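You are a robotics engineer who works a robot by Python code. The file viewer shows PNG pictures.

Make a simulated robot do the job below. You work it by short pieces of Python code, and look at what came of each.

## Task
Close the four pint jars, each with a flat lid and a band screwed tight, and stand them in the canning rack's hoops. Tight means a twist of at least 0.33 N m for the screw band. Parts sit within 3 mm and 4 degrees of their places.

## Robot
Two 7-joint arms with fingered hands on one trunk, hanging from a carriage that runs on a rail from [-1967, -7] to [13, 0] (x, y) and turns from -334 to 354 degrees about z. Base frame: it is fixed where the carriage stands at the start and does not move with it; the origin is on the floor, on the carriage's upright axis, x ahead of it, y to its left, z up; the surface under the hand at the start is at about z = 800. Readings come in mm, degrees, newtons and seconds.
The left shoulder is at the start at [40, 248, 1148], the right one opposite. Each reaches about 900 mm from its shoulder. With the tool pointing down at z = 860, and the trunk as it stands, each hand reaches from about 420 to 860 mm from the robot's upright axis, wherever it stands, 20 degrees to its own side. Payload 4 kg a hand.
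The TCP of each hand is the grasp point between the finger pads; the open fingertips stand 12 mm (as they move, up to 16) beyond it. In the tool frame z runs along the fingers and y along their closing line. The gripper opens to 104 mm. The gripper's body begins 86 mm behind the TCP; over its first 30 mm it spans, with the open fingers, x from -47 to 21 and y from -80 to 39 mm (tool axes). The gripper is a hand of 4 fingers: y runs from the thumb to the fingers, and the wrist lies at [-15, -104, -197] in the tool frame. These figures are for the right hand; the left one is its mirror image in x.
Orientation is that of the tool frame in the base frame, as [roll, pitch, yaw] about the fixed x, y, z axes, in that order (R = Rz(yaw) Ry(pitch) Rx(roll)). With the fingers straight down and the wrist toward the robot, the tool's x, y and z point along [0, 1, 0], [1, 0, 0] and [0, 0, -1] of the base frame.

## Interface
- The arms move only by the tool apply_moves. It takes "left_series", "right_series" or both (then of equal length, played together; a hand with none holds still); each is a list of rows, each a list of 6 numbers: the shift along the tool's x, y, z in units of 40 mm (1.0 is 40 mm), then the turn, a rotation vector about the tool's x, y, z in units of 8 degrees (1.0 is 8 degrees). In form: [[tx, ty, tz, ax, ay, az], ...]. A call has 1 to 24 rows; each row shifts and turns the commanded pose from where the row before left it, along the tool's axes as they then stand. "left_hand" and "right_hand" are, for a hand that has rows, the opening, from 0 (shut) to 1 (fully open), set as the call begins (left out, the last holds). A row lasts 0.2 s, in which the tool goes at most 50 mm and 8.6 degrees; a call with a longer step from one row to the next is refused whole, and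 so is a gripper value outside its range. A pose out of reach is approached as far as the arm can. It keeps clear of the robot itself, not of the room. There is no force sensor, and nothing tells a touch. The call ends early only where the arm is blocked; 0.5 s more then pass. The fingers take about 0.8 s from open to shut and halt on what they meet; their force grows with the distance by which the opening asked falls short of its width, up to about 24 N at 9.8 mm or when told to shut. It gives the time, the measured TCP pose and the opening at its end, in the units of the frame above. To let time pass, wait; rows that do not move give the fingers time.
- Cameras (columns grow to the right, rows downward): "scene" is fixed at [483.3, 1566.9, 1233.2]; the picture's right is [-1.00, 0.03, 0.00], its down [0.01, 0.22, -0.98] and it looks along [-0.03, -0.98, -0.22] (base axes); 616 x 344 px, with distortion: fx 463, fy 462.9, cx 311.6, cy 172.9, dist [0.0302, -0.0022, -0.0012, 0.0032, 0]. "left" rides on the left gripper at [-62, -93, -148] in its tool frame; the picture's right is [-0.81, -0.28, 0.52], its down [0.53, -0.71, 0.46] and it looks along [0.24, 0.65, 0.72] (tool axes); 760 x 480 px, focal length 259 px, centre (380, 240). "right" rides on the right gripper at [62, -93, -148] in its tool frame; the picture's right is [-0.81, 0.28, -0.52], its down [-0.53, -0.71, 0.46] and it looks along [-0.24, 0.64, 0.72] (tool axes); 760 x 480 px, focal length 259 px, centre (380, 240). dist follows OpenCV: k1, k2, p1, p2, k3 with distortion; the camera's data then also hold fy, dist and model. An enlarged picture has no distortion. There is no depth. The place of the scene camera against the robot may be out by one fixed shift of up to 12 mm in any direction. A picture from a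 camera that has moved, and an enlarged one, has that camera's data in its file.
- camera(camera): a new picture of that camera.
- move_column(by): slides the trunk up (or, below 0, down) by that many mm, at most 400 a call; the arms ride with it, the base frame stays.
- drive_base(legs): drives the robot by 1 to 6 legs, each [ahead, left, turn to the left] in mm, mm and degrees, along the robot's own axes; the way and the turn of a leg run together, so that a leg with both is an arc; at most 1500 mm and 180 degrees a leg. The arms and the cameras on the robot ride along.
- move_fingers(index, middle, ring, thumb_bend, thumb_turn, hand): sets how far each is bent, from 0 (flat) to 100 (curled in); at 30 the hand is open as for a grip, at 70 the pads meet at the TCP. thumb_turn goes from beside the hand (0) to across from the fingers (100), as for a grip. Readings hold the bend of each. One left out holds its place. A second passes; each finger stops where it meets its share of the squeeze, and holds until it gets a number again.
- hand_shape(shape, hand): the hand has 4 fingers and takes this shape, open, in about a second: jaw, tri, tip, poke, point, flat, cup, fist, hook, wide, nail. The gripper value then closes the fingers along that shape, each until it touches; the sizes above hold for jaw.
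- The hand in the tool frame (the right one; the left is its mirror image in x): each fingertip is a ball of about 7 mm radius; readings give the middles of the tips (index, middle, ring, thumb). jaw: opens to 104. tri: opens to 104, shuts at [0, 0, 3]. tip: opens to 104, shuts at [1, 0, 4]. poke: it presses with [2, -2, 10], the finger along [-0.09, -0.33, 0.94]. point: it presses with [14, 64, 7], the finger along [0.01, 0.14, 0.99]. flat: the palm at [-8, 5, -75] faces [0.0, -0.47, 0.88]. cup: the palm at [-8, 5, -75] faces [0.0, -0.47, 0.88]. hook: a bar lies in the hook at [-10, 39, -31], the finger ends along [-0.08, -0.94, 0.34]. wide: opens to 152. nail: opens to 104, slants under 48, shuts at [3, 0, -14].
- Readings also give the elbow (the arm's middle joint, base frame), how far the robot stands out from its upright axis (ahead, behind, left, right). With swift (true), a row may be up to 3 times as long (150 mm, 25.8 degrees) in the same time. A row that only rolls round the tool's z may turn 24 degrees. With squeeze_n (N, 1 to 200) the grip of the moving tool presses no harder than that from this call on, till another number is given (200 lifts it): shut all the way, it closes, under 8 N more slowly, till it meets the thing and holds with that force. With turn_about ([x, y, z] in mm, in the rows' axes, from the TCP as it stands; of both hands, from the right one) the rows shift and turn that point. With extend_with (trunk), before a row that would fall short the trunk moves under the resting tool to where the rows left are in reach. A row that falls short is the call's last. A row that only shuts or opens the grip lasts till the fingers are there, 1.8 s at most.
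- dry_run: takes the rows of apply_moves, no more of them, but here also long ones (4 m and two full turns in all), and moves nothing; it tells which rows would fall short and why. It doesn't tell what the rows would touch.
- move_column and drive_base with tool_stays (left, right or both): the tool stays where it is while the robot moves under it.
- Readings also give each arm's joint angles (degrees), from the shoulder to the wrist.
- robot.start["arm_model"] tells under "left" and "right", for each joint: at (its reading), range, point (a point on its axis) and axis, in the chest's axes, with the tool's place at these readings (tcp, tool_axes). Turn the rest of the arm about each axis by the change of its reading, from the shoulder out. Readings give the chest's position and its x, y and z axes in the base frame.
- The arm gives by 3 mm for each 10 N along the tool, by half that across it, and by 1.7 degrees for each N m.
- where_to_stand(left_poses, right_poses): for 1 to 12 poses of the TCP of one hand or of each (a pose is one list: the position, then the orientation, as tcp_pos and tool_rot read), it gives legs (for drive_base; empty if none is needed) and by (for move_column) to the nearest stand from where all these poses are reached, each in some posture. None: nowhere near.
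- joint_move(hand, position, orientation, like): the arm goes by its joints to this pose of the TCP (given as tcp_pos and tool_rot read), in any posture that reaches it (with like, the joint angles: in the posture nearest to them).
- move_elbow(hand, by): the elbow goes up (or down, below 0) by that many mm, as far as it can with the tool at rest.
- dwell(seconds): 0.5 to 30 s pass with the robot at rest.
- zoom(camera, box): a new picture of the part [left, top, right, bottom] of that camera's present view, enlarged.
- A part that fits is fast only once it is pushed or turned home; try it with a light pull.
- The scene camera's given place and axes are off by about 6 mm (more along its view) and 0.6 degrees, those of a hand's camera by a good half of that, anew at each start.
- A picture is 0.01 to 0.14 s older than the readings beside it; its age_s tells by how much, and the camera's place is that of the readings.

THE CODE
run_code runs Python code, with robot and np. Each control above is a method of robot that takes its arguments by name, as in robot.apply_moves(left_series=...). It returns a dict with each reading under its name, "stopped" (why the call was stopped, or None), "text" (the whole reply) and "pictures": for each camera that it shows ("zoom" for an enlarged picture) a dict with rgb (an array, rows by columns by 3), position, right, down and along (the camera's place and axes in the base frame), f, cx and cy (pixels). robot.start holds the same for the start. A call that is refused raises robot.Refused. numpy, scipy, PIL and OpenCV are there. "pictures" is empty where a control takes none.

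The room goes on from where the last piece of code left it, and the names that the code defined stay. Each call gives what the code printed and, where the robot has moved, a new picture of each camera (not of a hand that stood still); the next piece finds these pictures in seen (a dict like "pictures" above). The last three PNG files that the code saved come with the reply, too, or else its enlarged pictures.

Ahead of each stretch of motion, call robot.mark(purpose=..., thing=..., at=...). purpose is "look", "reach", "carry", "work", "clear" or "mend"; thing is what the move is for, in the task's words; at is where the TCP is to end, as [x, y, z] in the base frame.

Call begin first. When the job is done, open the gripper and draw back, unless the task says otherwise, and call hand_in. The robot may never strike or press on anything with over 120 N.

Request:
begin()

```text
The code runs in /workdir/runs/start0.
t: 0.0
left_tcp_pos: [423.3, 452.7, 1098.9]
left_tool_rot: [-180.0, 0.0, 90.1]
left_grip_width: 103.7
left_shape: jaw
left_bend: [30.0, 30.0, 30.0, 30.0, 97.0]
left_fingertips: [[-6.5, 58.5, 3.1], [10.6, 57.9, 3.8], [27.8, 59.3, -0.2], [0.7, -59.1, 2.0]]
left_joint angles: [-8.6, 75.9, 43.0, 121.6, 79.8, -92.3, 21.5]
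left_elbow: [51.8, 568.3, 1085.0]
right_tcp_pos: [598.6, 24.0, 1080.1]
right_tool_rot: [-180.0, 0.1, 90.1]
right_grip_width: 103.5
right_shape: jaw
right_bend: [30.0, 30.0, 30.0, 30.0, 97.0]
right_fingertips: [[6.3, 58.3, 3.2], [-11.1, 57.7, 4.1], [-28.5, 59.2, -0.1], [1.0, -58.9, 2.4]]
right_joint angles: [93.7, 14.7, -74.8, 85.9, -122.4, 92.7, -114.0]
right_elbow: [362.1, -302.6, 1178.5]
trunk travel left (down, up): [-350.0, 413.0]
robot x, y, heading: [-3.7, -4.4, -0.2]
stands out: [674.0, 94.0, 639.0, 375.0]
chest position: [0.3, -0.9, 1147.0]
chest axes: [[1.0, 0.0, 0.0], [0.0, 1.0, 0.0], [0.0, 0.0, 1.0]]
at 0 s; pictures: scene, right, left
```

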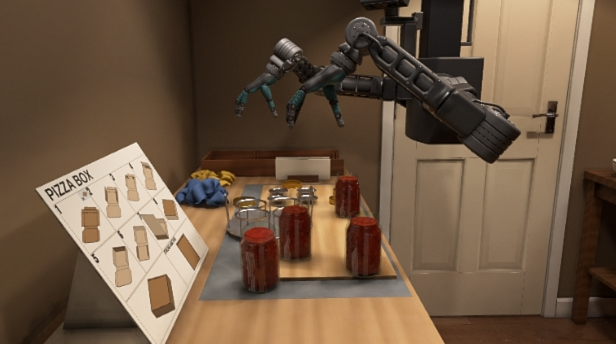

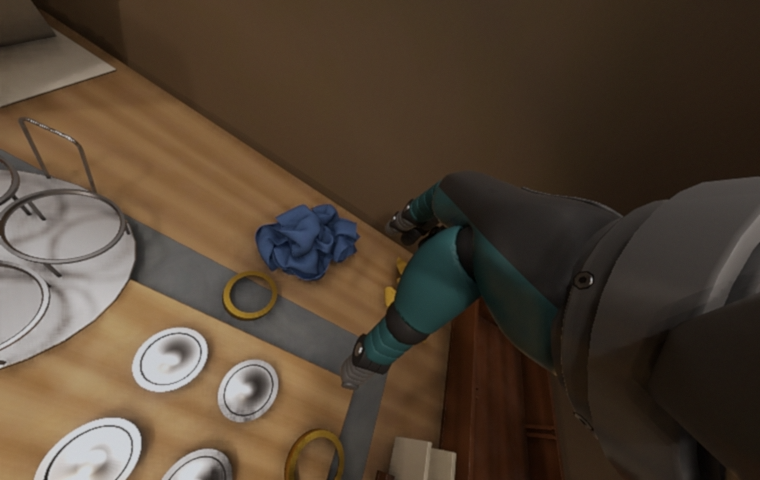

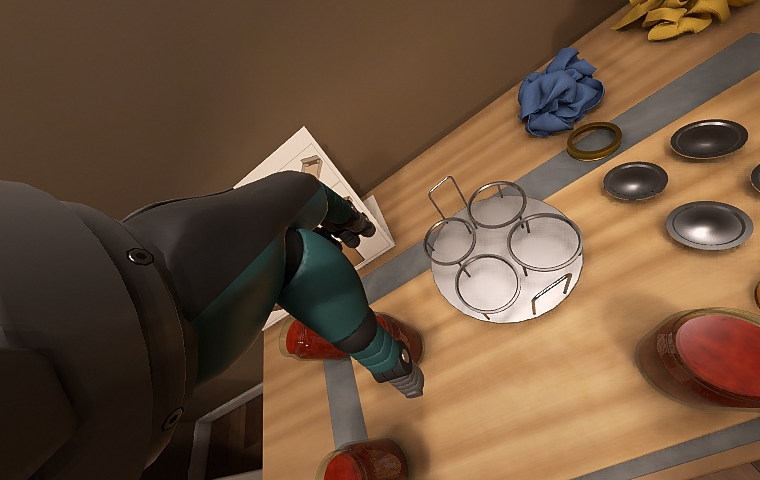

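```python
import numpy as np, cv2
from PIL import Image
print(robot.start.keys())
for k,v in robot.start['pictures'].items():
    print(k,{a:b for a,b in v.items() if a!='rgb'})
print(robot.start['arm_model'])
z=robot.zoom(camera='scene',box=[170,140,420,310])
print(z.keys()); 
p=z['pictures']['zoom']; print({a:b for a,b in p.items() if a!='rgb'}, p['rgb'].shape)
```

```text
dict_keys(['stopped', 'text', 't', 'left_tcp_pos', 'left_tool_rot', 'left_grip_width', 'left_shape', 'left_bend', 'left_fingertips', 'left_joint angles', 'left_elbow', 'right_tcp_pos', 'right_tool_rot', 'right_grip_width', 'right_shape', 'right_bend', 'right_fingertips', 'right_joint angles', 'right_elbow', 'trunk travel left (down, up)', 'robot x, y, heading', 'stands out', 'chest position', 'chest axes', 'pictures', 'arm_model'])
scene {'position': array([ 483.3, 1566.9, 1233.2]), 'right': array([-0.9994,  0.034 ,  0.    ]), 'down': array([ 0.0074,  0.217 , -0.9761]), 'along': array([-0.0332, -0.9756, -0.2172]), 'f': 463.0, 'cx': 311.6, 'cy': 172.9, 'fy': 462.9, 'dist': array([ 0.0302, -0.0022, -0.0012,  0.0032,  0.    ]), 'model': 'radial', 'age_s': 0.024}
right {'position': array([ 505.6,   85.4, 1226.5]), 'right': array([ 0.2748, -0.8113,  0.5159]), 'down': array([-0.7139, -0.5316, -0.4556]), 'along': array([ 0.644 , -0.2431, -0.7253]), 'f': 259.0, 'cx': 380.0, 'cy': 240.0, 'age_s': 0.038}
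left {'position': array([ 330.9,  391.1, 1247.3]), 'right': array([-0.2741, -0.8103, -0.518 ]), 'down': array([-0.7145,  0.5321, -0.4543]), 'along': array([ 0.6437,  0.2456, -0.7248]), 'f': 259.0, 'cx': 380.0, 'cy': 240.0, 'age_s': 0.025}
{'left': {'at': [-8.56, 75.86, 43.03, 121.58, 79.76, -92.28, 21.5], 'range': [[-66.0, 170.0], [-23.0, 147.0], [-147.0, 147.0], [2.0, 144.0], [-164.0, 164.0], [-115.0, 115.0], [-172.0, 172.0]], 'point': [[40.0, 176.5, 0.0], [40.0, 248.3, 0.0], [36.5, 342.7, -23.5], [53.5, 568.0, -61.6], [146.6, 555.0, 7.4], [318.4, 467.6, 148.7], [351.5, 467.6, 104.8]], 'axis': [[0.0, -1.0, 0.0], [0.9889, 0.0, -0.1489], [0.0364, -0.9697, 0.2416], [0.5693, -0.1786, -0.8025], [-0.7188, 0.3658, -0.5913], [-0.2916, -0.9306, -0.2212], [-0.6021, -0.0012, 0.7984]], 'slides': [False, False, False, False, False, False, False], 'tcp': [422.9, 452.8, -48.5], 'tool_axes': [[-0.0011, 1.0, 0.0006], [1.0, 0.0011, 0.0003], [0.0003, 0.0006, -1.0]]}, 'right': {'at': [93.71, 14.73, -74.77, 85.87, -122.41, 92.67, -114.02], 'range': [[-66.0, 170.0], [-23.0, 147.0], [-147.0, 147.0], [2.0, 144.0], [-164.0, 164.0], [-115.0, 115.0], [-172.0, 172.0]], 'point': [[40.0, -176.5, 0.0], [40.0, -248.3, 0.0], [133.9, -273.0, 6.1], [360.2, -302.1, 28.9], [422.6, -209.3, 61.9], [493.6, 8.8, 129.3], [526.7, 8.8, 85.3]], 'axis': [[0.0, -1.0, 0.0], [0.0647, 0.0, -0.9979], [0.9651, -0.2543, 0.0626], [-0.1291, -0.2541, 0.9585], [0.2968, 0.9124, 0.2819], [-0.7296, 0.4071, -0.5495], [0.6016, 0.0, -0.7988]], 'slides': [False, False, False, False, False, False, False], 'tcp': [598.0, 23.8, -68.0], 'tool_axes': [[0.0001, 1.0, 0.0], [1.0, -0.0001, -0.0002], [-0.0002, 0.0, -1.0]]}}
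dict_keys(['stopped', 'text', '2.04 times; it has an f, cx and cy of its own', 'pictures'])
{'position': array([ 483.3, 1566.9, 1233.2]), 'right': array([-0.9994,  0.034 ,  0.    ]), 'down': array([ 0.0074,  0.217 , -0.9761]), 'along': array([-0.0332, -0.9756, -0.2172]), 'f': 944.7, 'cx': 342.2, 'cy': 67.0, 'age_s': 0.024} (346, 616, 3)
at 0 s; pictures: 002_zoom.png
```

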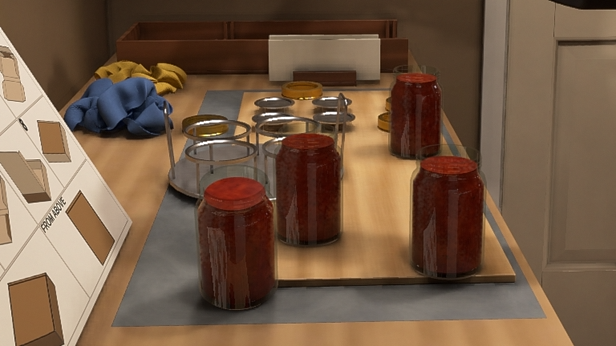

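```python
import os
P0={k:v for k,v in robot.start['pictures'].items()}
def zoom(cam,box,name=None,scale=1):
    p=robot.zoom(camera=cam,box=[int(b) for b in box])['pictures']['zoom']
    if name:
        im=Image.fromarray(p['rgb'])
        if scale!=1: im=im.resize((int(im.width*scale),int(im.height*scale)),Image.LANCZOS)
        im.save(name)
    return p
Z={}
Z['s1']=zoom('scene',[215,165,335,245],'a.png',2)
Z['s2']=zoom('scene',[280,160,400,240],'b.png',2)
Z['s3']=zoom('scene',[225,195,395,300],'c.png',2)
```

```text
at 0 s; pictures: a.png, b.png, c.png
```

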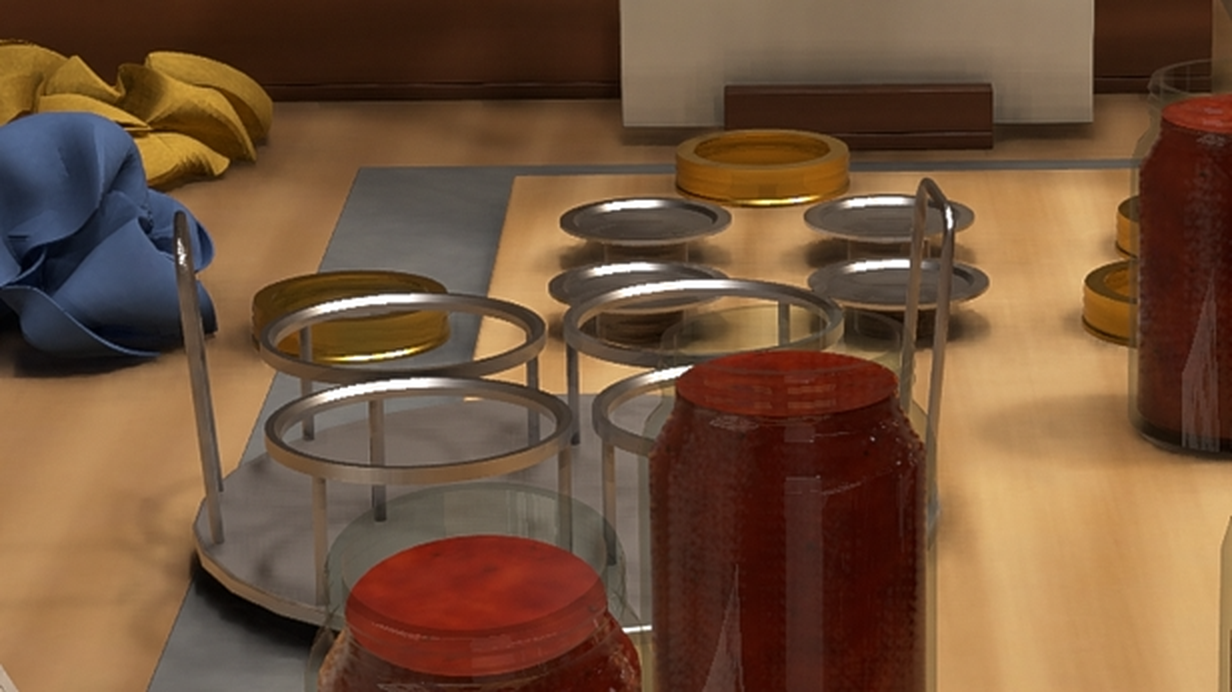

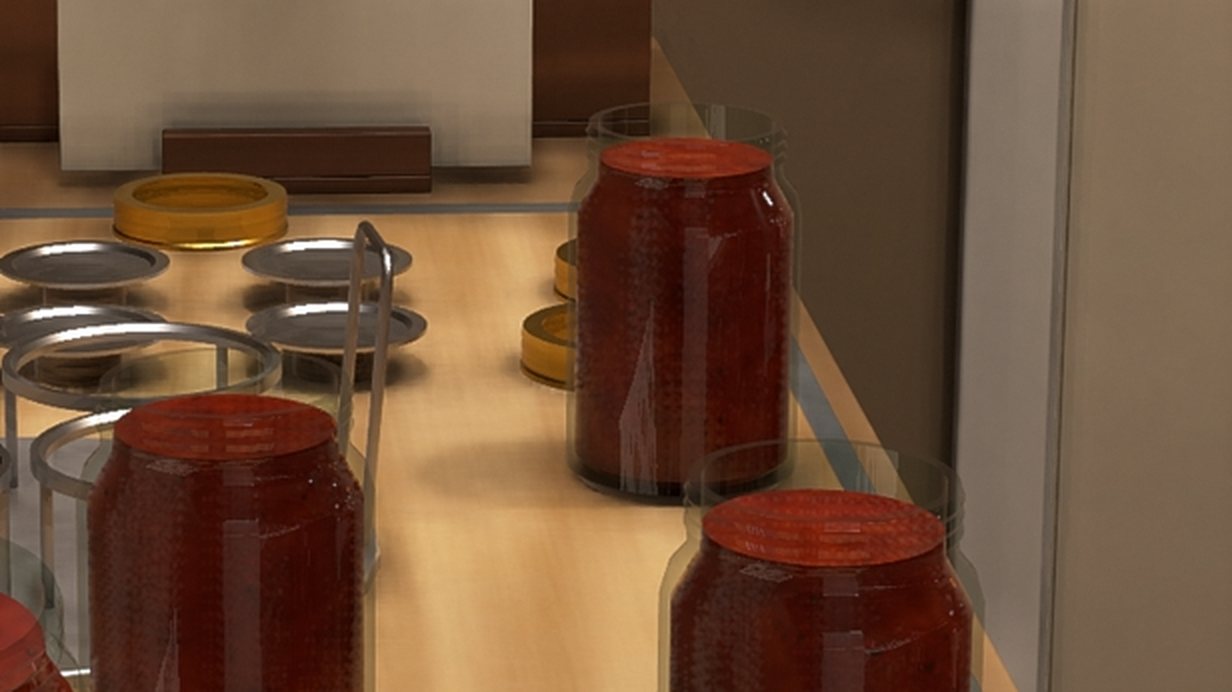

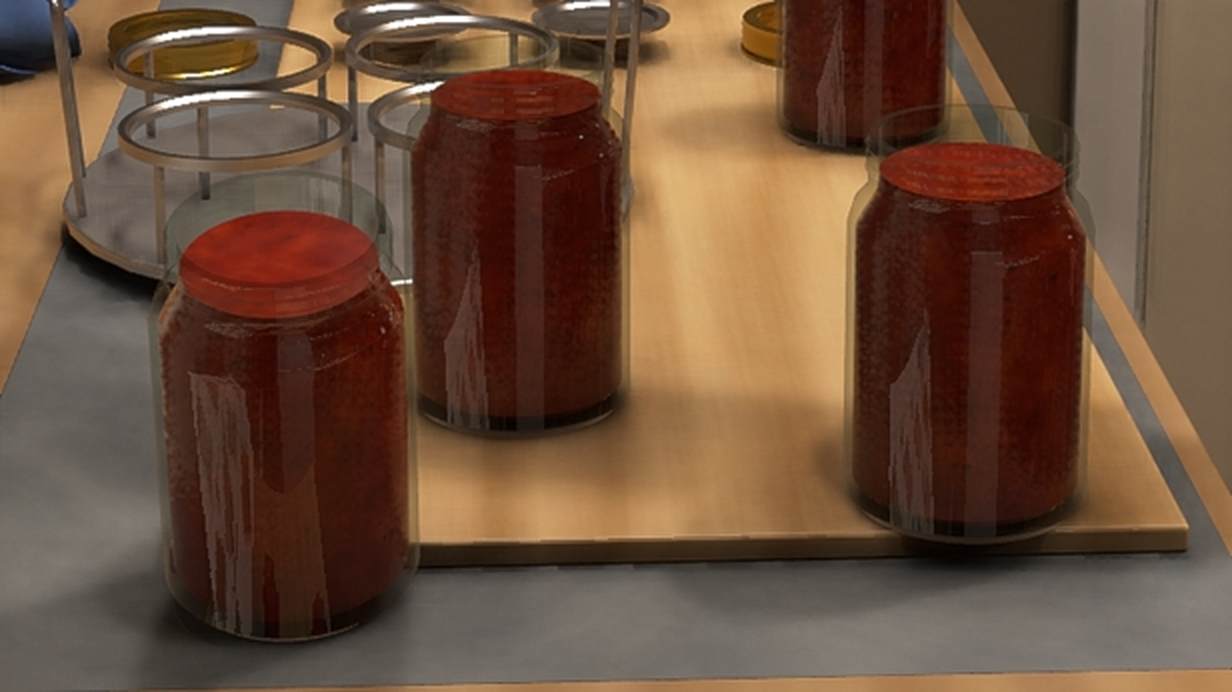

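```python
Z['l1']=zoom('left',[400,160,640,340],'a.png',1.5)
Z['l2']=zoom('left',[540,90,760,280],'b.png',1.5)
Z['r1']=zoom('right',[20,250,380,480],'c.png',1.5)
```

```text
at 0 s; pictures: a.png, b.png, c.png
```

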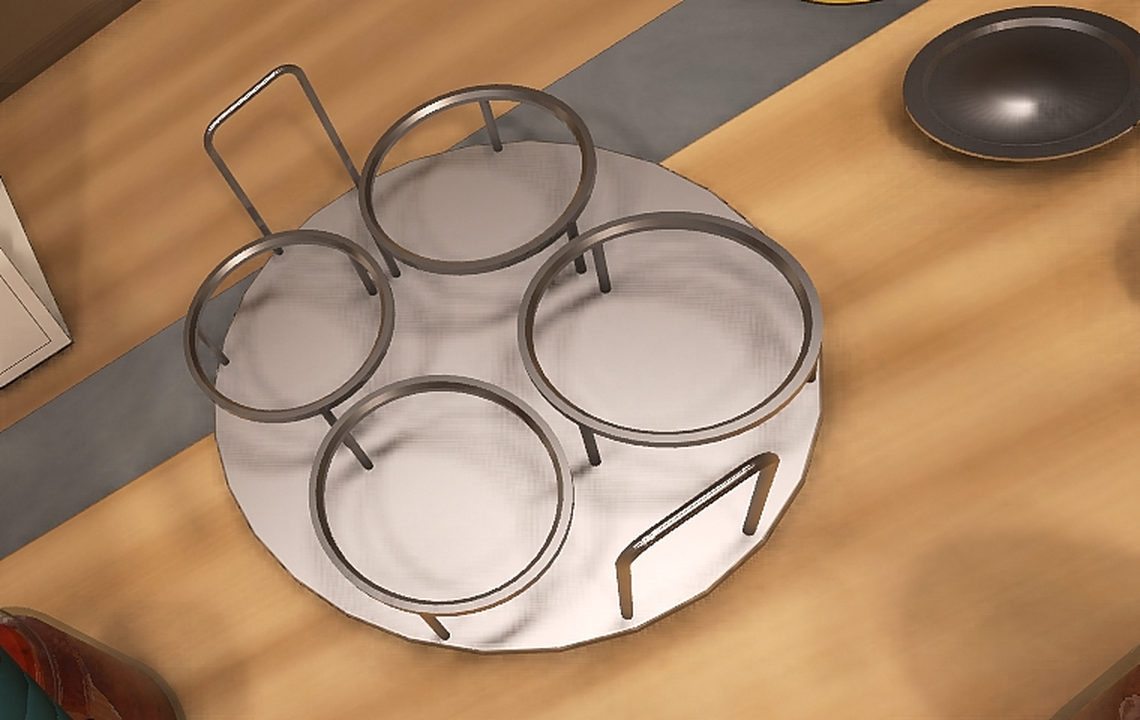

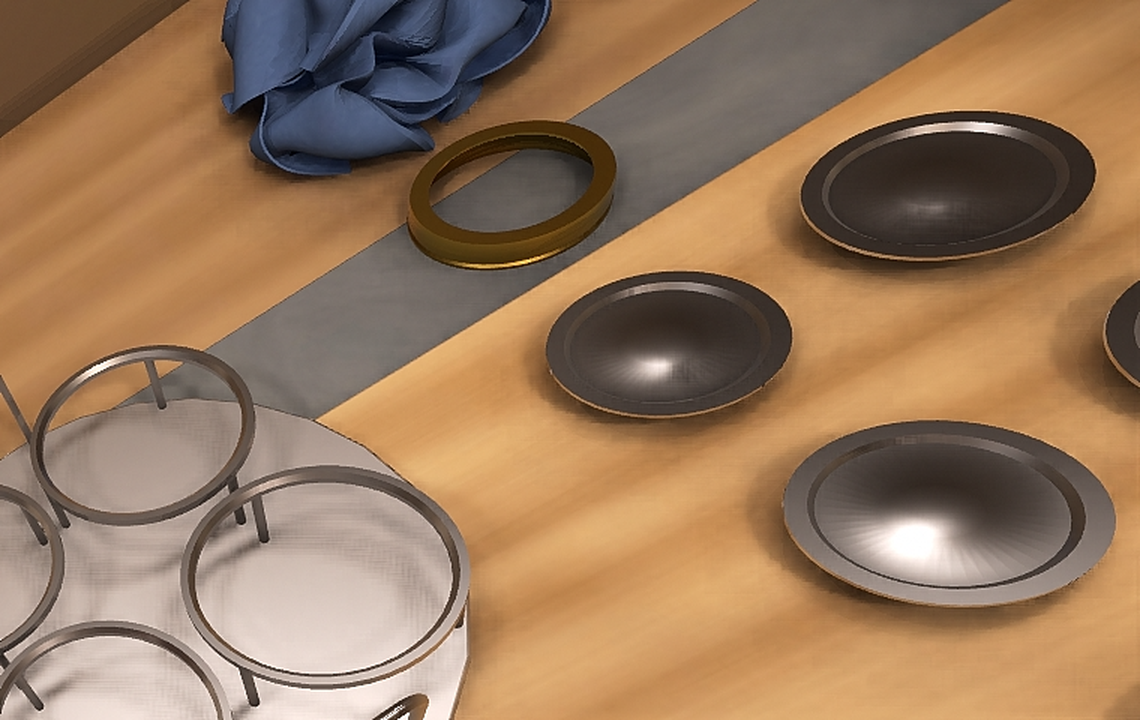

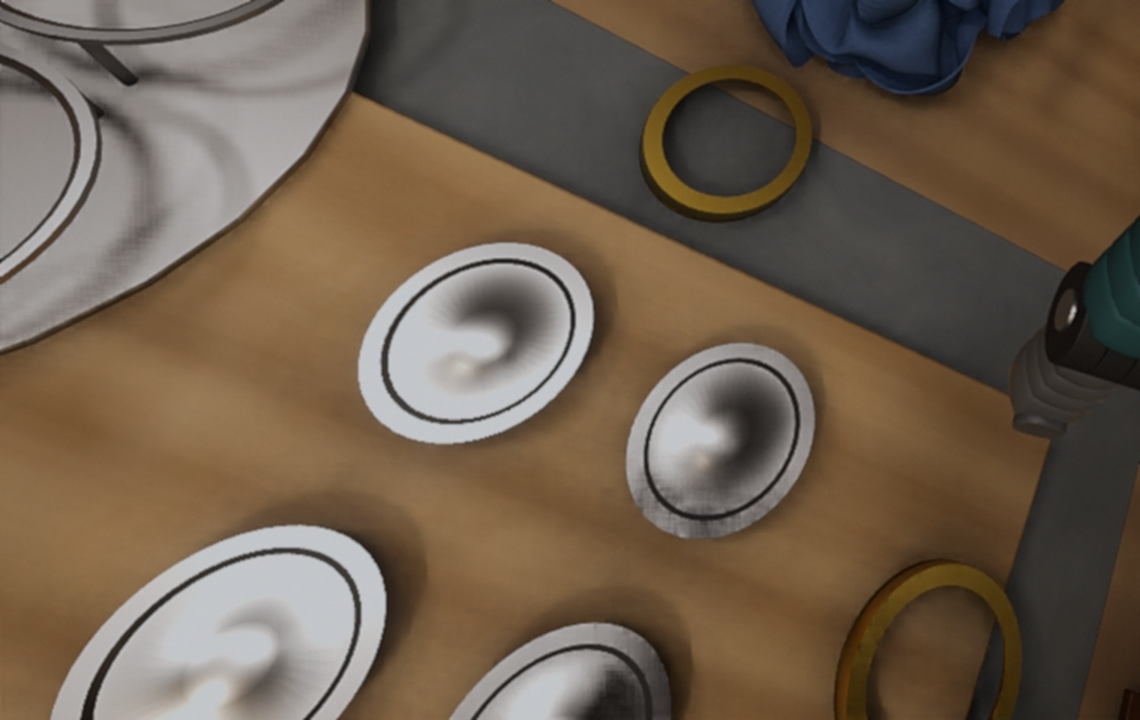

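```python
Z['s4']=zoom('scene',[265,172,320,202],'a.png',2)
Z['s5']=zoom('scene',[300,165,375,225],'b.png',2)
Z['l3']=zoom('left',[600,270,760,440],'c.png',1.5)
for k in ['s4','s5','l3']: print(k,Z[k]['f'],Z[k]['cx'],Z[k]['cy'],Z[k]['rgb'].shape)
```

```text
s4 5176.9 521.6 15.3 (346, 616, 3)
s5 2675.6 158.6 45.4 (346, 616, 3)
l3 731.4 -312.9 -84.7 (480, 760, 3)
at 0 s; pictures: a.png, b.png, c.png
```

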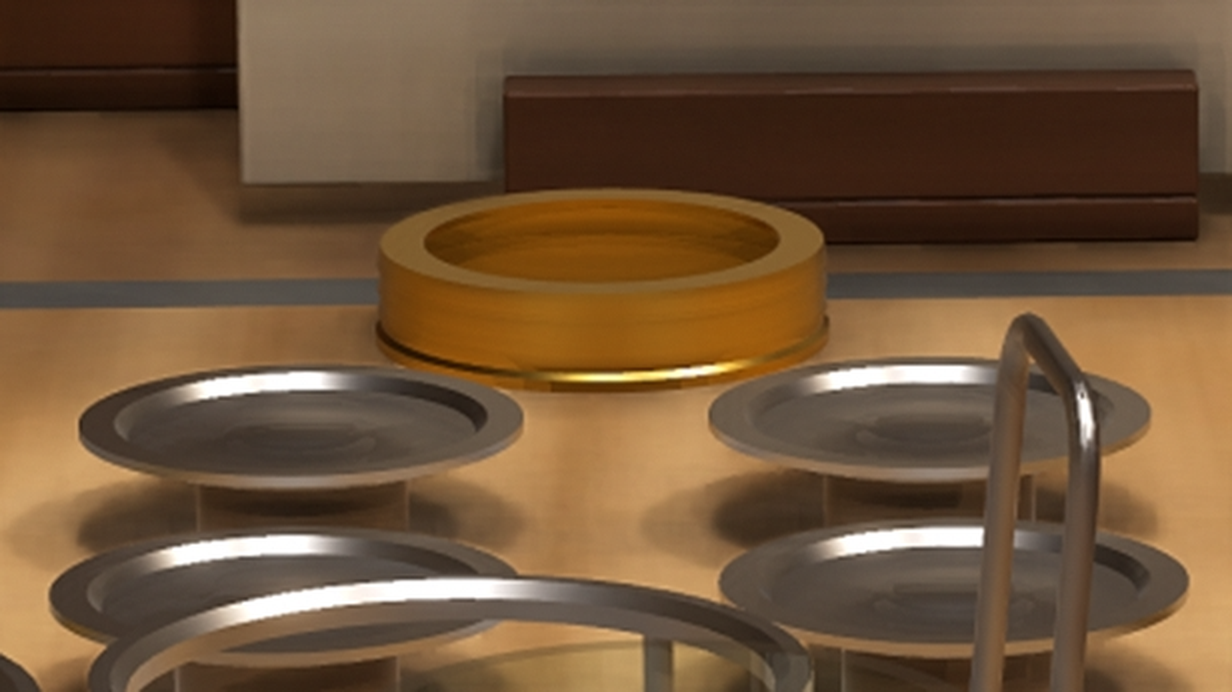

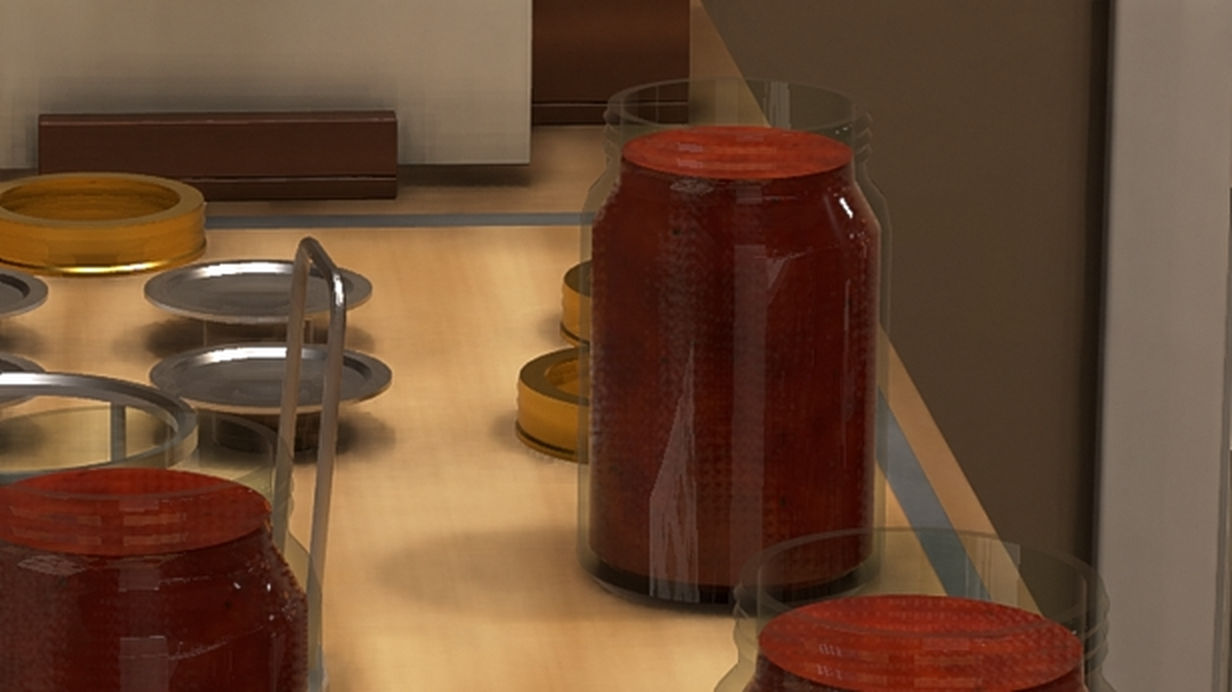

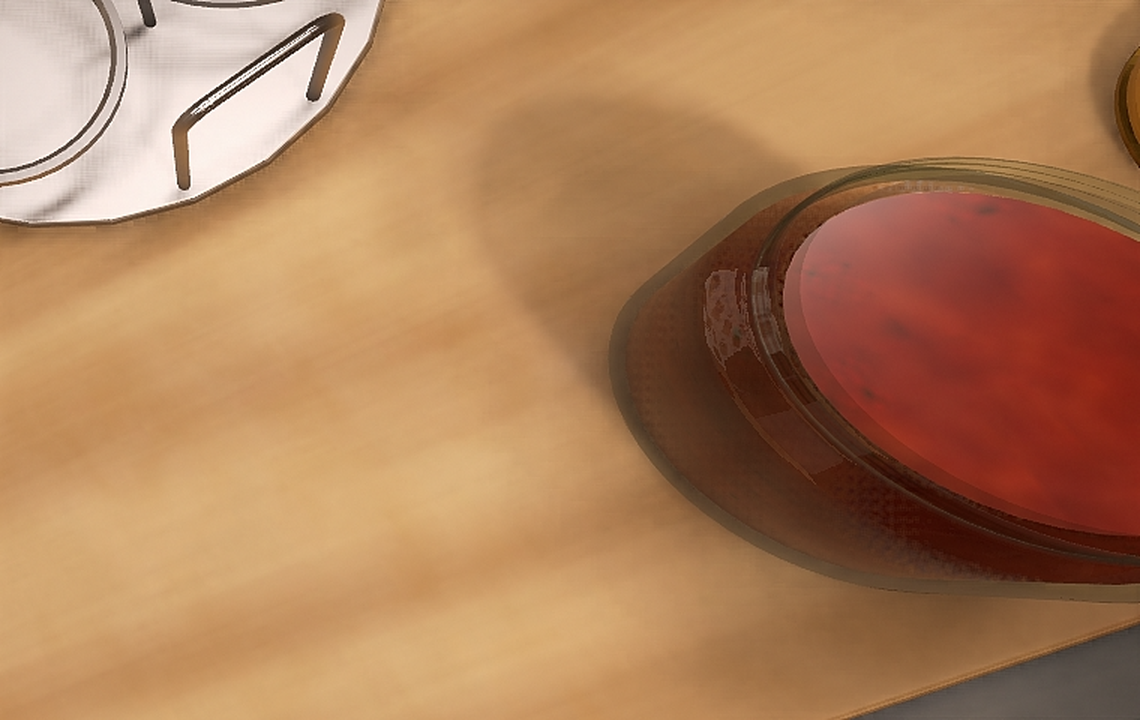

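```python
from scipy.optimize import least_squares
from scipy.spatial.transform import Rotation as Rot
def proj(p,X):
    X=np.atleast_2d(np.array(X,float))-p['position']
    x=X@p['right']/(X@p['along']); y=X@p['down']/(X@p['along'])
    if 'dist' in p:
        k1,k2,p1,p2,k3=p['dist']; r2=x*x+y*y; q=1+k1*r2+k2*r2*r2+k3*r2**3
        x,y=x*q+2*p1*x*y+p2*(r2+2*x*x), y*q+p1*(r2+2*y*y)+2*p2*x*y
    return np.c_[p['f']*x+p['cx'],p.get('fy',p['f'])*y+p['cy']]
def ray(p,u,v):
    x=(u-p['cx'])/p['f']; y=(v-p['cy'])/p.get('fy',p['f'])
    if 'dist' in p:
        x,y=cv2.undistortPoints(np.array([[[x,y]]],float),np.eye(3),np.array(p['dist']))[0,0]
    d=p['along']+x*p['right']+y*p['down']; return d/np.linalg.norm(d)
def onz(p,u,v,z):
    d=ray(p,u,v); return p['position']+d*(z-p['position'][2])/d[2]
def tri(obs):
    A=np.zeros((3,3));b=np.zeros(3)
    for p,u,v in obs:
        d=ray(p,u,v);M=np.eye(3)-np.outer(d,d);A+=M;b+=M@p['position']
    X=np.linalg.solve(A,b)
    return X,[round(float(np.linalg.norm(np.cross(ray(p,u,v),X-p['position']))),1) for p,u,v in obs]
np.set_printoptions(precision=1,suppress=True,linewidth=160)
S=lambda k,u,v,s:(Z[k],(u+.5)/s-.5,(v+.5)/s-.5)
print('lid near+x',tri([S('l2',667,341,1.5),S('r1',478,340,1.5),S('s4',290,596,2)]))
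print('lid far+x',tri([S('l2',945,184,1.5),S('r1',720,438,1.5),S('s4',301,422,2)]))
print('lid near-x',tri([S('l2',945,508,1.5),S('s4',954,582,2)]))
print('band1',tri([S('l2',512,180,1.5),S('r1',728,137,1.5),S('s1',350,297,2)]))
print('board corner far +x',tri([S('r1',1052,418,1.5),S('s1',514,178,2)]))
print('rack handle +x top corners',tri([S('l1',292,66,1.5),(P0['right'],77,143)]),tri([S('l1',207,135,1.5),(P0['right'],23,119)]))
for k,(u,v) in dict(a=(1186,525),b=(420,545)).items(): print(k,onz(*S('s3',u,v,2),808),onz(*S('s3',u,v,2),800))
```

```text
lid near+x (array([536. , 136.8, 829.2]), [5.5, 2.9, 7.4])
lid far+x (array([537. ,  43.2, 830.2]), [6.2, 2.8, 8.2])
lid near-x (array([441.6, 139.8, 832.8]), [6.3, 6.3])
band1 (array([646.1, 106.5, 816.9]), [5.0, 4.2, 8.6])
board corner far +x (array([599.9, -97. , 815.1]), [5.9, 5.9])
rack handle +x top corners (array([673.4, 342.2, 899. ]), [1.0, 1.0]) (array([668.1, 389. , 897.4]), [1.5, 1.5])
a [272.3 657.9 808. ] [268.4 640.8 800. ]
b [518.7 664.3 808. ] [519.3 647.3 800. ]
at 0 s; pictures: none, as the robot has not moved
```

```python
def Rm(rpy): return Rot.from_euler('xyz',rpy,degrees=True).as_matrix()
ST=robot.start
def tips(st,h): return np.array(st[h+'_tcp_pos'])+np.array(st[h+'_fingertips'])@Rm(st[h+'_tool_rot']).T
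def draw(p,items,name,scale=2):
    im=cv2.resize(p['rgb'],None,fx=scale,fy=scale,interpolation=cv2.INTER_CUBIC).copy()
    for it in items:
        kind,X=it[0],it[1]; col=it[2] if len(it)>2 else (0,255,0)
        uv=(proj(p,X)+.5)*scale-.5 if kind!='uv' else (np.array(X)+.5)*scale-.5
        if kind=='ball':
            for q,x in zip(uv,np.atleast_2d(X)):
                r=7*p['f']/((x-p['position'])@p['along'])*scale
                cv2.circle(im,(int(q[0]*16),int(q[1]*16)),int(r*16),col,1,cv2.LINE_AA,4)
        elif kind=='line':
            cv2.polylines(im,[np.round(uv*16).astype(np.int32)],False,col,1,cv2.LINE_AA,4)
        else:
            for q in uv:
                if abs(q).max()<1e4: cv2.circle(im,(int(q[0]*16),int(q[1]*16)),20,col,-1,cv2.LINE_AA,4)
    Image.fromarray(im).save(name)
Z['s6']=zoom('scene',[225,65,355,138])
draw(Z['s6'],[('ball',tips(ST,'left')),('ball',tips(ST,'right'))],'a.png')
Z['l4']=zoom('left',[280,180,480,420]); draw(Z['l4'],[('ball',tips(ST,'left'))],'b.png',1.5)
Z['r4']=zoom('right',[280,180,480,420]); draw(Z['r4'],[('ball',tips(ST,'right'))],'c.png',1.5)
```

```text
at 0 s; pictures: a.png, b.png, c.png
```

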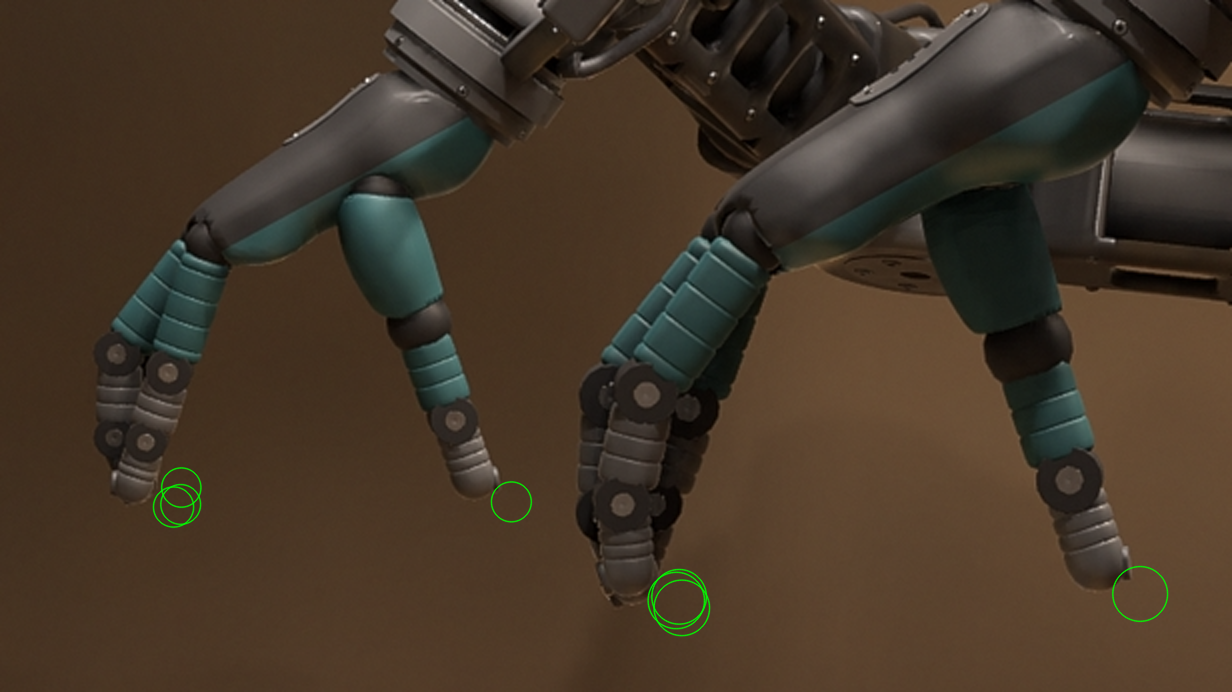

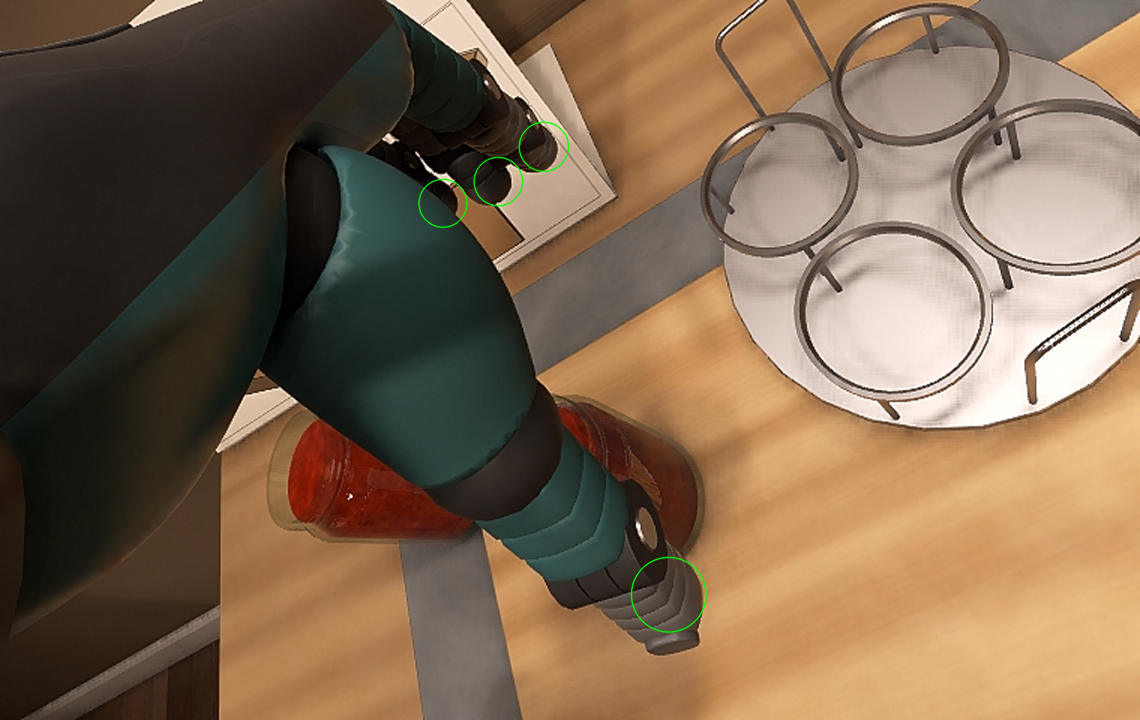

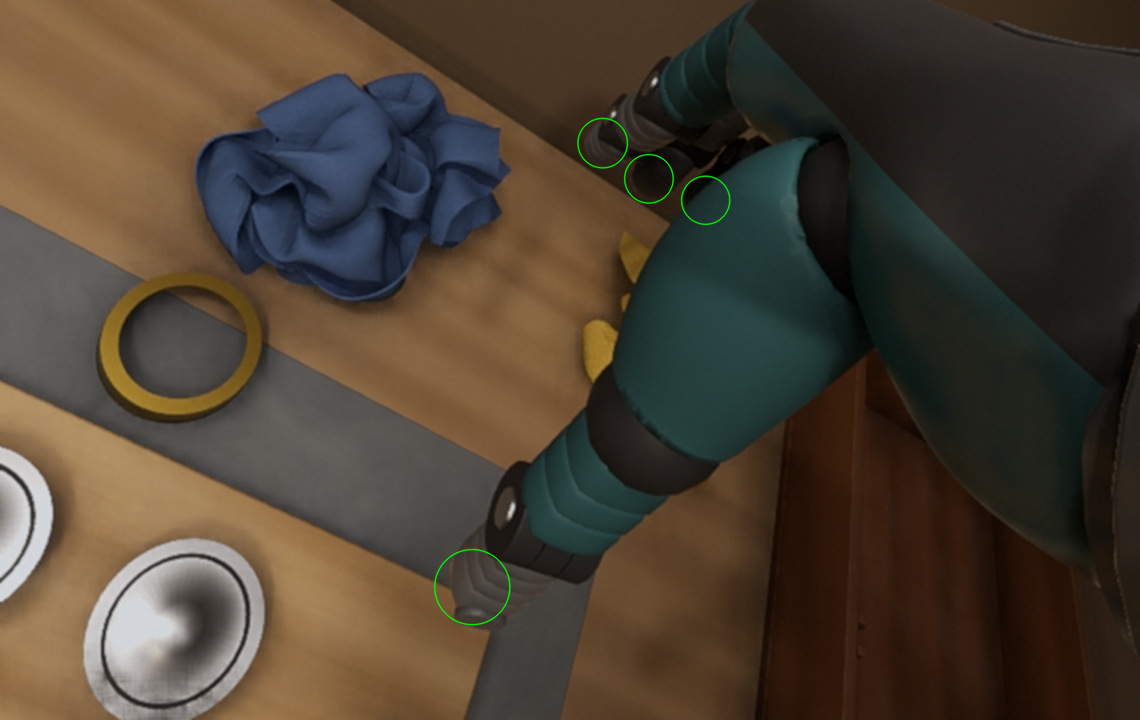

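```python
Z['r2']=zoom('right',[0,105,190,375],'a.png',1.5)
Z['l5']=zoom('left',[260,290,460,480],'b.png',1.5)
Z['s7']=zoom('scene',[218,178,322,244],'c.png',2)
```

```text
at 0 s; pictures: a.png, b.png, c.png
```

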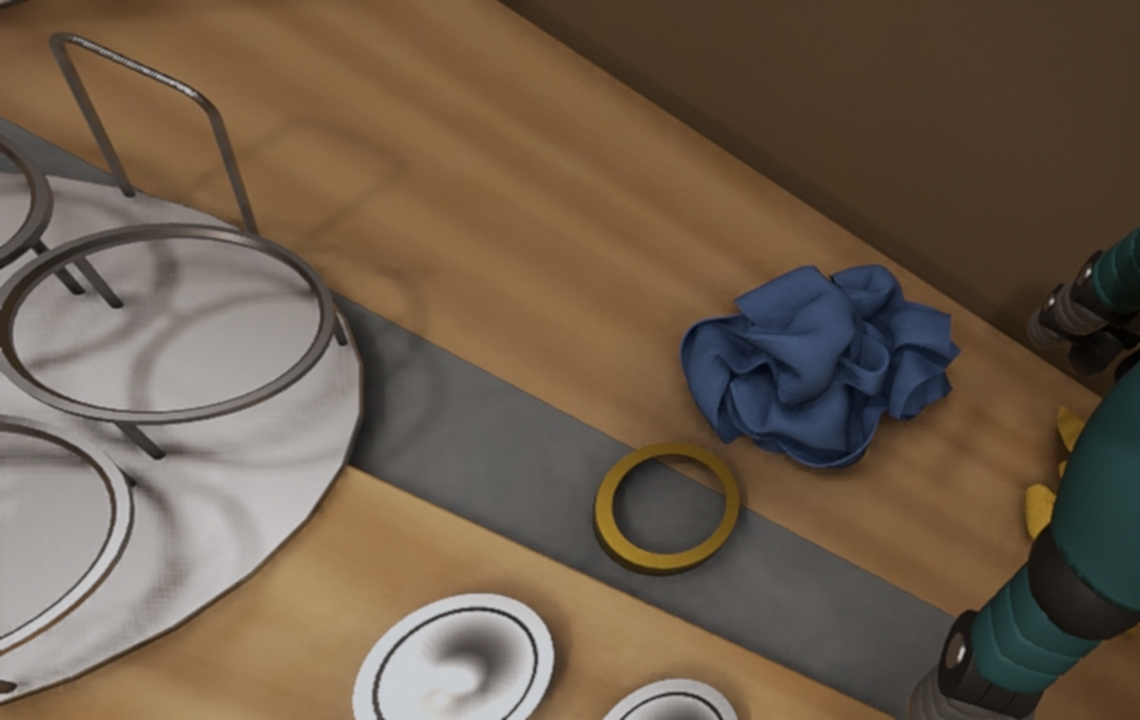

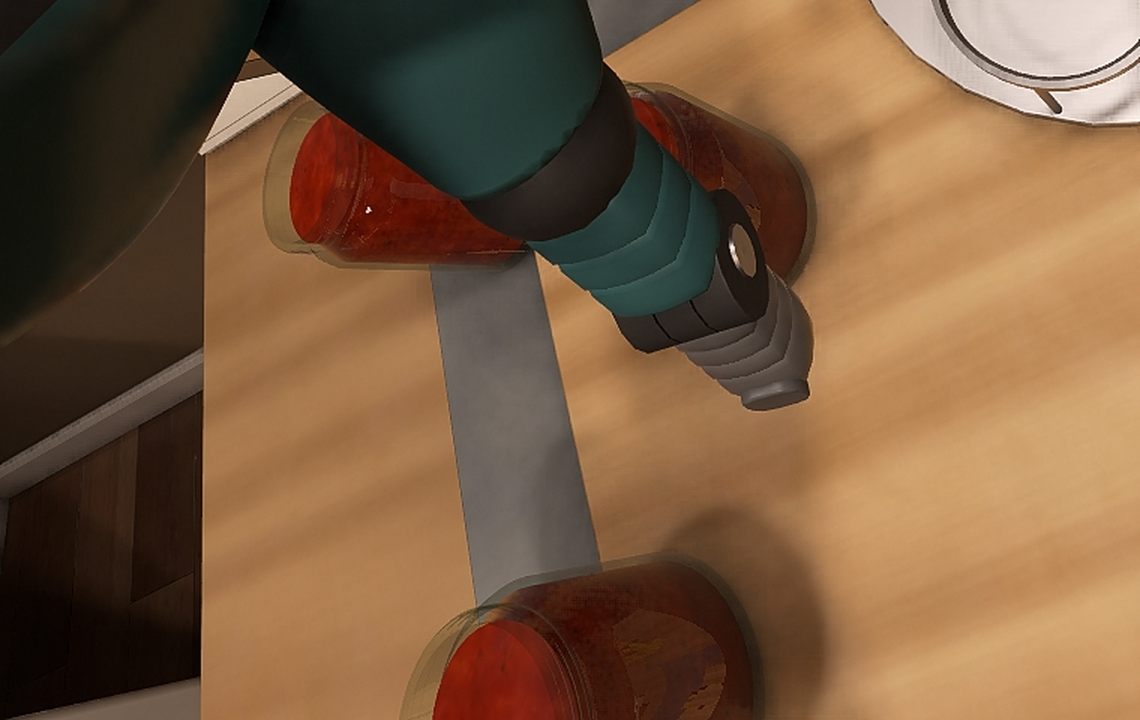

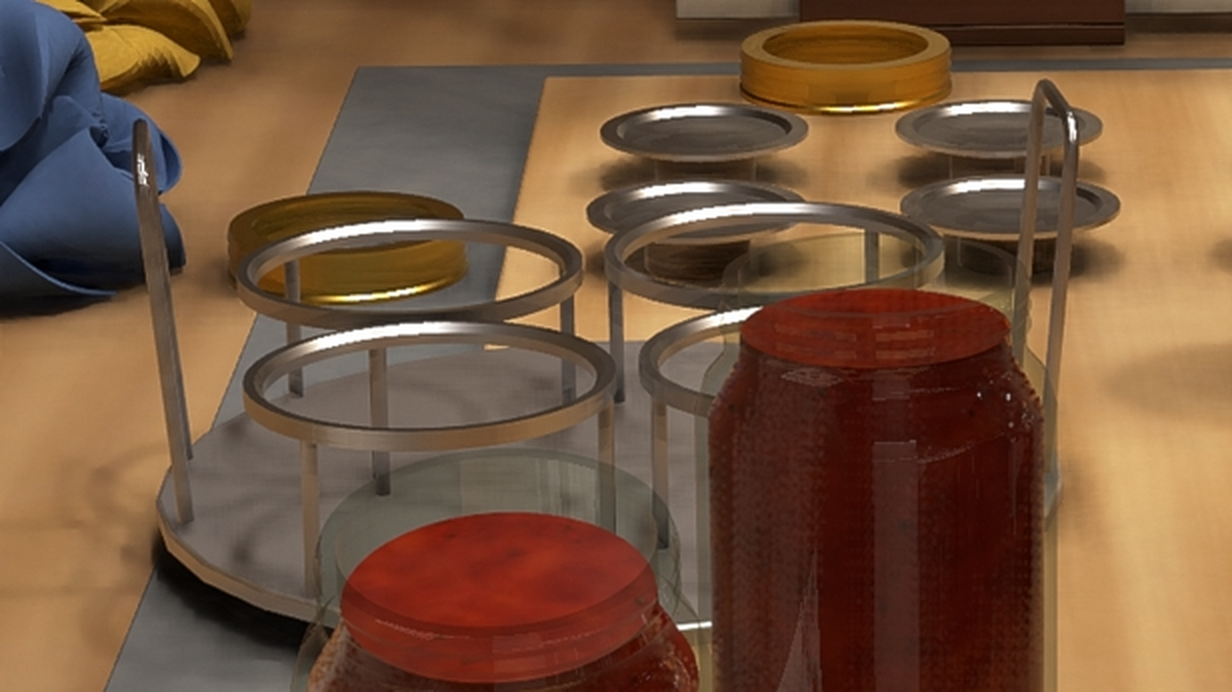

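```python
from scipy.ndimage import map_coordinates, gaussian_filter
CAL={'scene':np.zeros(6),'left':np.zeros(6),'right':np.zeros(6)}
def cal(p,cam,c=None):
    c=CAL[cam] if c is None else c
    B=np.c_[p['right'],p['down'],p['along']]
    U,_,Vt=np.linalg.svd(B);B=U@Vt
    q=dict(p); q['position']=p['position']+B@c[:3]
    B2=B@Rot.from_rotvec(np.radians(c[3:])).as_matrix()
    q['right'],q['down'],q['along']=B2.T
    return q
def circ(c,r,n=120,a=None,nrm=None):
    a=np.linspace(0,2*np.pi,n) if a is None else a
    P=np.c_[np.cos(a),np.sin(a),0*a]*r
    if nrm is not None: P=Rot.from_rotvec(np.radians([nrm[0],nrm[1],0])).apply(P)
    return np.array(c)+P
def cdist(p,uv,c,r,nrm=None):
    # signed px distance of points to projected circle
    Q=proj(p,circ(c,r,241,nrm=nrm)); uv=np.atleast_2d(uv)
    A=Q[:-1];D=Q[1:]-A
    t=np.clip(((uv[:,None]-A)*D).sum(2)/(D*D).sum(1),0,1)
    E=uv[:,None]-(A+t[...,None]*D); d=np.linalg.norm(E,axis=2); i=d.argmin(1); k=np.arange(len(uv))
    return (D[i,0]*E[k,i,1]-D[i,1]*E[k,i,0])/np.linalg.norm(D[i],axis=1)
camof=lambda k:{'s':'scene','l':'left','r':'right'}[k[0]]
def U(pts,k): 
    s=2 if k[0]=='s' else 1.5
    return (np.array(pts,float)+.5)/s-.5
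MAN=[('l2','L1',[(546,352),(680,271),(792,335),(665,413)]),('l2','L2',[(801,200),(960,111),(1095,172),(930,257)]),('l2','L3',[(784,500),(935,420),(1115,520),(970,601)]),
('l2','L4',[(1104,335),(1135,283),(1135,381)]),
('l2','B1i',[(430,195),(535,134),(595,165),(490,231)]),('l2','B1o',[(409,200),(540,121),(615,165),(490,244)]),
('r1','L1',[(359,372),(505,242),(594,315),(445,443)]),('r1','L2',[(626,470),(745,343),(815,420),(700,538)]),('r1','L3',[(300,525),(386,600),(52,718)]),('r1','L4',[(600,623),(670,700),(452,718)]),
('r1','B1i',[(662,145),(735,82),(797,130),(720,196)]),('r1','B1o',[(643,145),(735,66),(812,130),(720,213)]),('r1','B2o',[(940,562),(1021,660),(850,680)]),('r1','B2i',[(950,587),(1003,660),(868,690)]),
('s4','L2',[(79,425),(300,366),(524,418),(300,476)]),('s4','L4',[(709,416),(925,358),(1151,412),(930,468)]),('s4','L1',[(49,597),(290,532)]),('s4','L3',[(720,584),(950,521),(1189,579),(950,643)]),
('s4','B2o',[(379,247),(600,189),(825,240),(600,295)]),('s4','B2i',[(424,245),(600,198),(780,240),(600,282)]),('s7','B1o',[(229,228),(350,191)]),
('l1','H1o',[(359,195),(500,85),(596,160)]),('l1','H2o',[(184,335),(305,229),(395,310)]),('l1','H3o',[(517,320),(665,212),(823,325)]),('l1','H4o',[(310,490),(440,376),(573,495)]),
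('l1','H1i',[(455,261)]),('l1','H2i',[(280,409)]),('l1','H3i',[(680,431)]),('l1','H4i',[(445,601)]),
('r2','H1o',[(170,224),(336,310),(20,268)]),('r2','H1i',[(150,409)]),('r2','H3o',[(20,419),(133,505)]),('r2','H2o',[(53,205),(5,137)]),
('s7','H1o',[(238,272),(410,218),(583,264)]),('s7','H2o',[(243,383),(430,321),(617,373)]),('s7','H3o',[(604,256),(775,201),(944,250)]),('s7','H4o',[(639,365),(735,310)]),('s7','H2i',[(430,425)]),('s7','H1i',[(410,310)]),
('s5','JDf',[(621,152),(735,126),(851,152),(737,178)]),('l3','JDf',[(785,290),(935,191),(1135,534),(1135,236),(900,458)]),
('s3','JCf',[(879,172),(972,141),(1065,171),(972,201)]),('l5','JCf',[(500,620),(433,715),(552,715)]),
('s7','JBf',[(741,330),(875,288),(1010,327),(875,368)]),('l5','JBf',[(632,97),(678,155)]),
]
PTS=[('hA',[('l1',(373,292)),('r2',(78,290))]),('hB',[('l1',(396,274)),('r2',(118,304))]),('hC',[('l1',(497,149)),('r2',(342,342)),('s7',(295,392))]),('hD',[('l1',(581,270)),('r2',(160,454)),('s7',(569,399))]),
('hE',[('l1',(278,251)),('r2',(129,193)),('s7',(184,520))]),('bc',[('r1',(1052,418)),('s7',(546,77))])]
X0=dict(L1=[536,137],L2=[537,43],L3=[442,140],L4=[442,45],Lz=[825],Lr=[34],B1=[646,106,817],B2=[490,-60,826],Bo=[36],Bi=[29],H1=[610,310],H2=[600,410],H3=[510,300],H4=[500,400],Hz=[855],Ht=[0,0],Ho=[47],Hi=[43],
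 JD=[350,260,920],JC=[350,610,920],JB=[490,540,920],Jf=[30],scene=[0]*6,left=[0]*6,right=[0]*6)
for n,o in PTS: X0[n]=list(tri([(Z[k],*U(uv,k)) for k,uv in o])[0])
def pack(d): return np.concatenate([np.array(d[k],float) for k in d])
def unpack(x,d):
    o={};i=0
    for k in d: o[k]=x[i:i+len(d[k])];i+=len(d[k])
    return o
def getc(d,n):
    if n[0]=='L': return np.r_[d[n],d['Lz']],d['Lr'][0],None
    if n[0]=='B': return d[n[:2]],d['B'+n[2]][0],None
    if n[0]=='H':
        c=d[n[:2]]; t=np.radians(d['Ht']); return np.r_[c,d['Hz'][0]+t[0]*(c[1]-355)-t[1]*(c[0]-555)],d['H'+n[2]][0],d['Ht']
    if n[0]=='J': return d[n[:2]],d['Jf'][0],None
TIP=[('s6',tips(ST,'left')[3],(1095,560),4),('s6',tips(ST,'right')[3],(472,474),4),('s6',tips(ST,'right')[0],(133,483),4),('s6',tips(ST,'left')[2],(629,568),4)]
def res(x,OBS,w=1):
    d=unpack(x,X0); r=[]; cp={}
    def C(k):
        if k not in cp: cp[k]=cal(Z[k],camof(k),d[camof(k)])
        return cp[k]
    for k,n,uv,sg in OBS:
        c,rad,t=getc(d,n); r.append(cdist(C(k),uv,c,rad,t)/sg)
    for n,o in PTS:
        for k,uv in o: r.append((proj(C(k),d[n])[0]-U(uv,k))/2)
    for k,X,uv,sg in TIP: r.append((proj(C(k),X)[0]-U(uv,k))/sg)
    r.append(d['scene']/[7,7,9,.5,.5,.5]); r.append(d['left']/[2,2,3,.3,.3,.3]); r.append(d['right']/[2,2,3,.3,.3,.3]); r.append(d['Ht']/3)
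    return np.concatenate(r)
OBS=[(k,n,U(p,k),1.0) for k,n,p in MAN]
sol=least_squares(res,pack(X0),args=(OBS,),loss='soft_l1')
D=unpack(sol.x,X0); np.set_printoptions(precision=2)
for k in D: print(k,D[k])
print(np.sort(abs(sol.fun))[-15:])
```

```text
L1 [531.46 137.68]
L2 [532.28  42.22]
L3 [435.85 136.74]
L4 [436.72  41.59]
Lz [825.68]
Lr [33.69]
B1 [641.16 106.99 814.02]
B2 [487.17 -78.79 823.9 ]
Bo [36.34]
Bi [28.8]
H1 [602.08 306.08]
H2 [588.34 402.75]
H3 [504.62 292.16]
H4 [490.79 389.85]
Hz [857.47]
Ht [-0.09 -0.23]
Ho [46.35]
Hi [41.61]
JD [321.93 263.39 917.66]
JC [334.47 658.19 919.47]
JB [477.11 565.76 918.15]
Jf [29.11]
scene [ 7.52  8.82 -0.    0.02  0.17  0.15]
left [ 1.26 -0.17 -0.87  0.13  0.1   0.15]
right [-0.79  0.11 -6.37  0.05 -0.03  0.05]
hA [605.46 363.21 814.  ]
hB [607.69 350.08 813.38]
hC [637.39 280.17 814.13]
hD [561.83 289.09 813.89]
hE [653.16 389.18 815.59]
bc [592.53 -98.85 808.43]
[1.19 1.26 1.32 1.32 1.55 1.6  1.62 1.63 1.67 1.73 2.12 2.32 2.5  7.98 7.99]
at 0 s; pictures: none, as the robot has not moved
```

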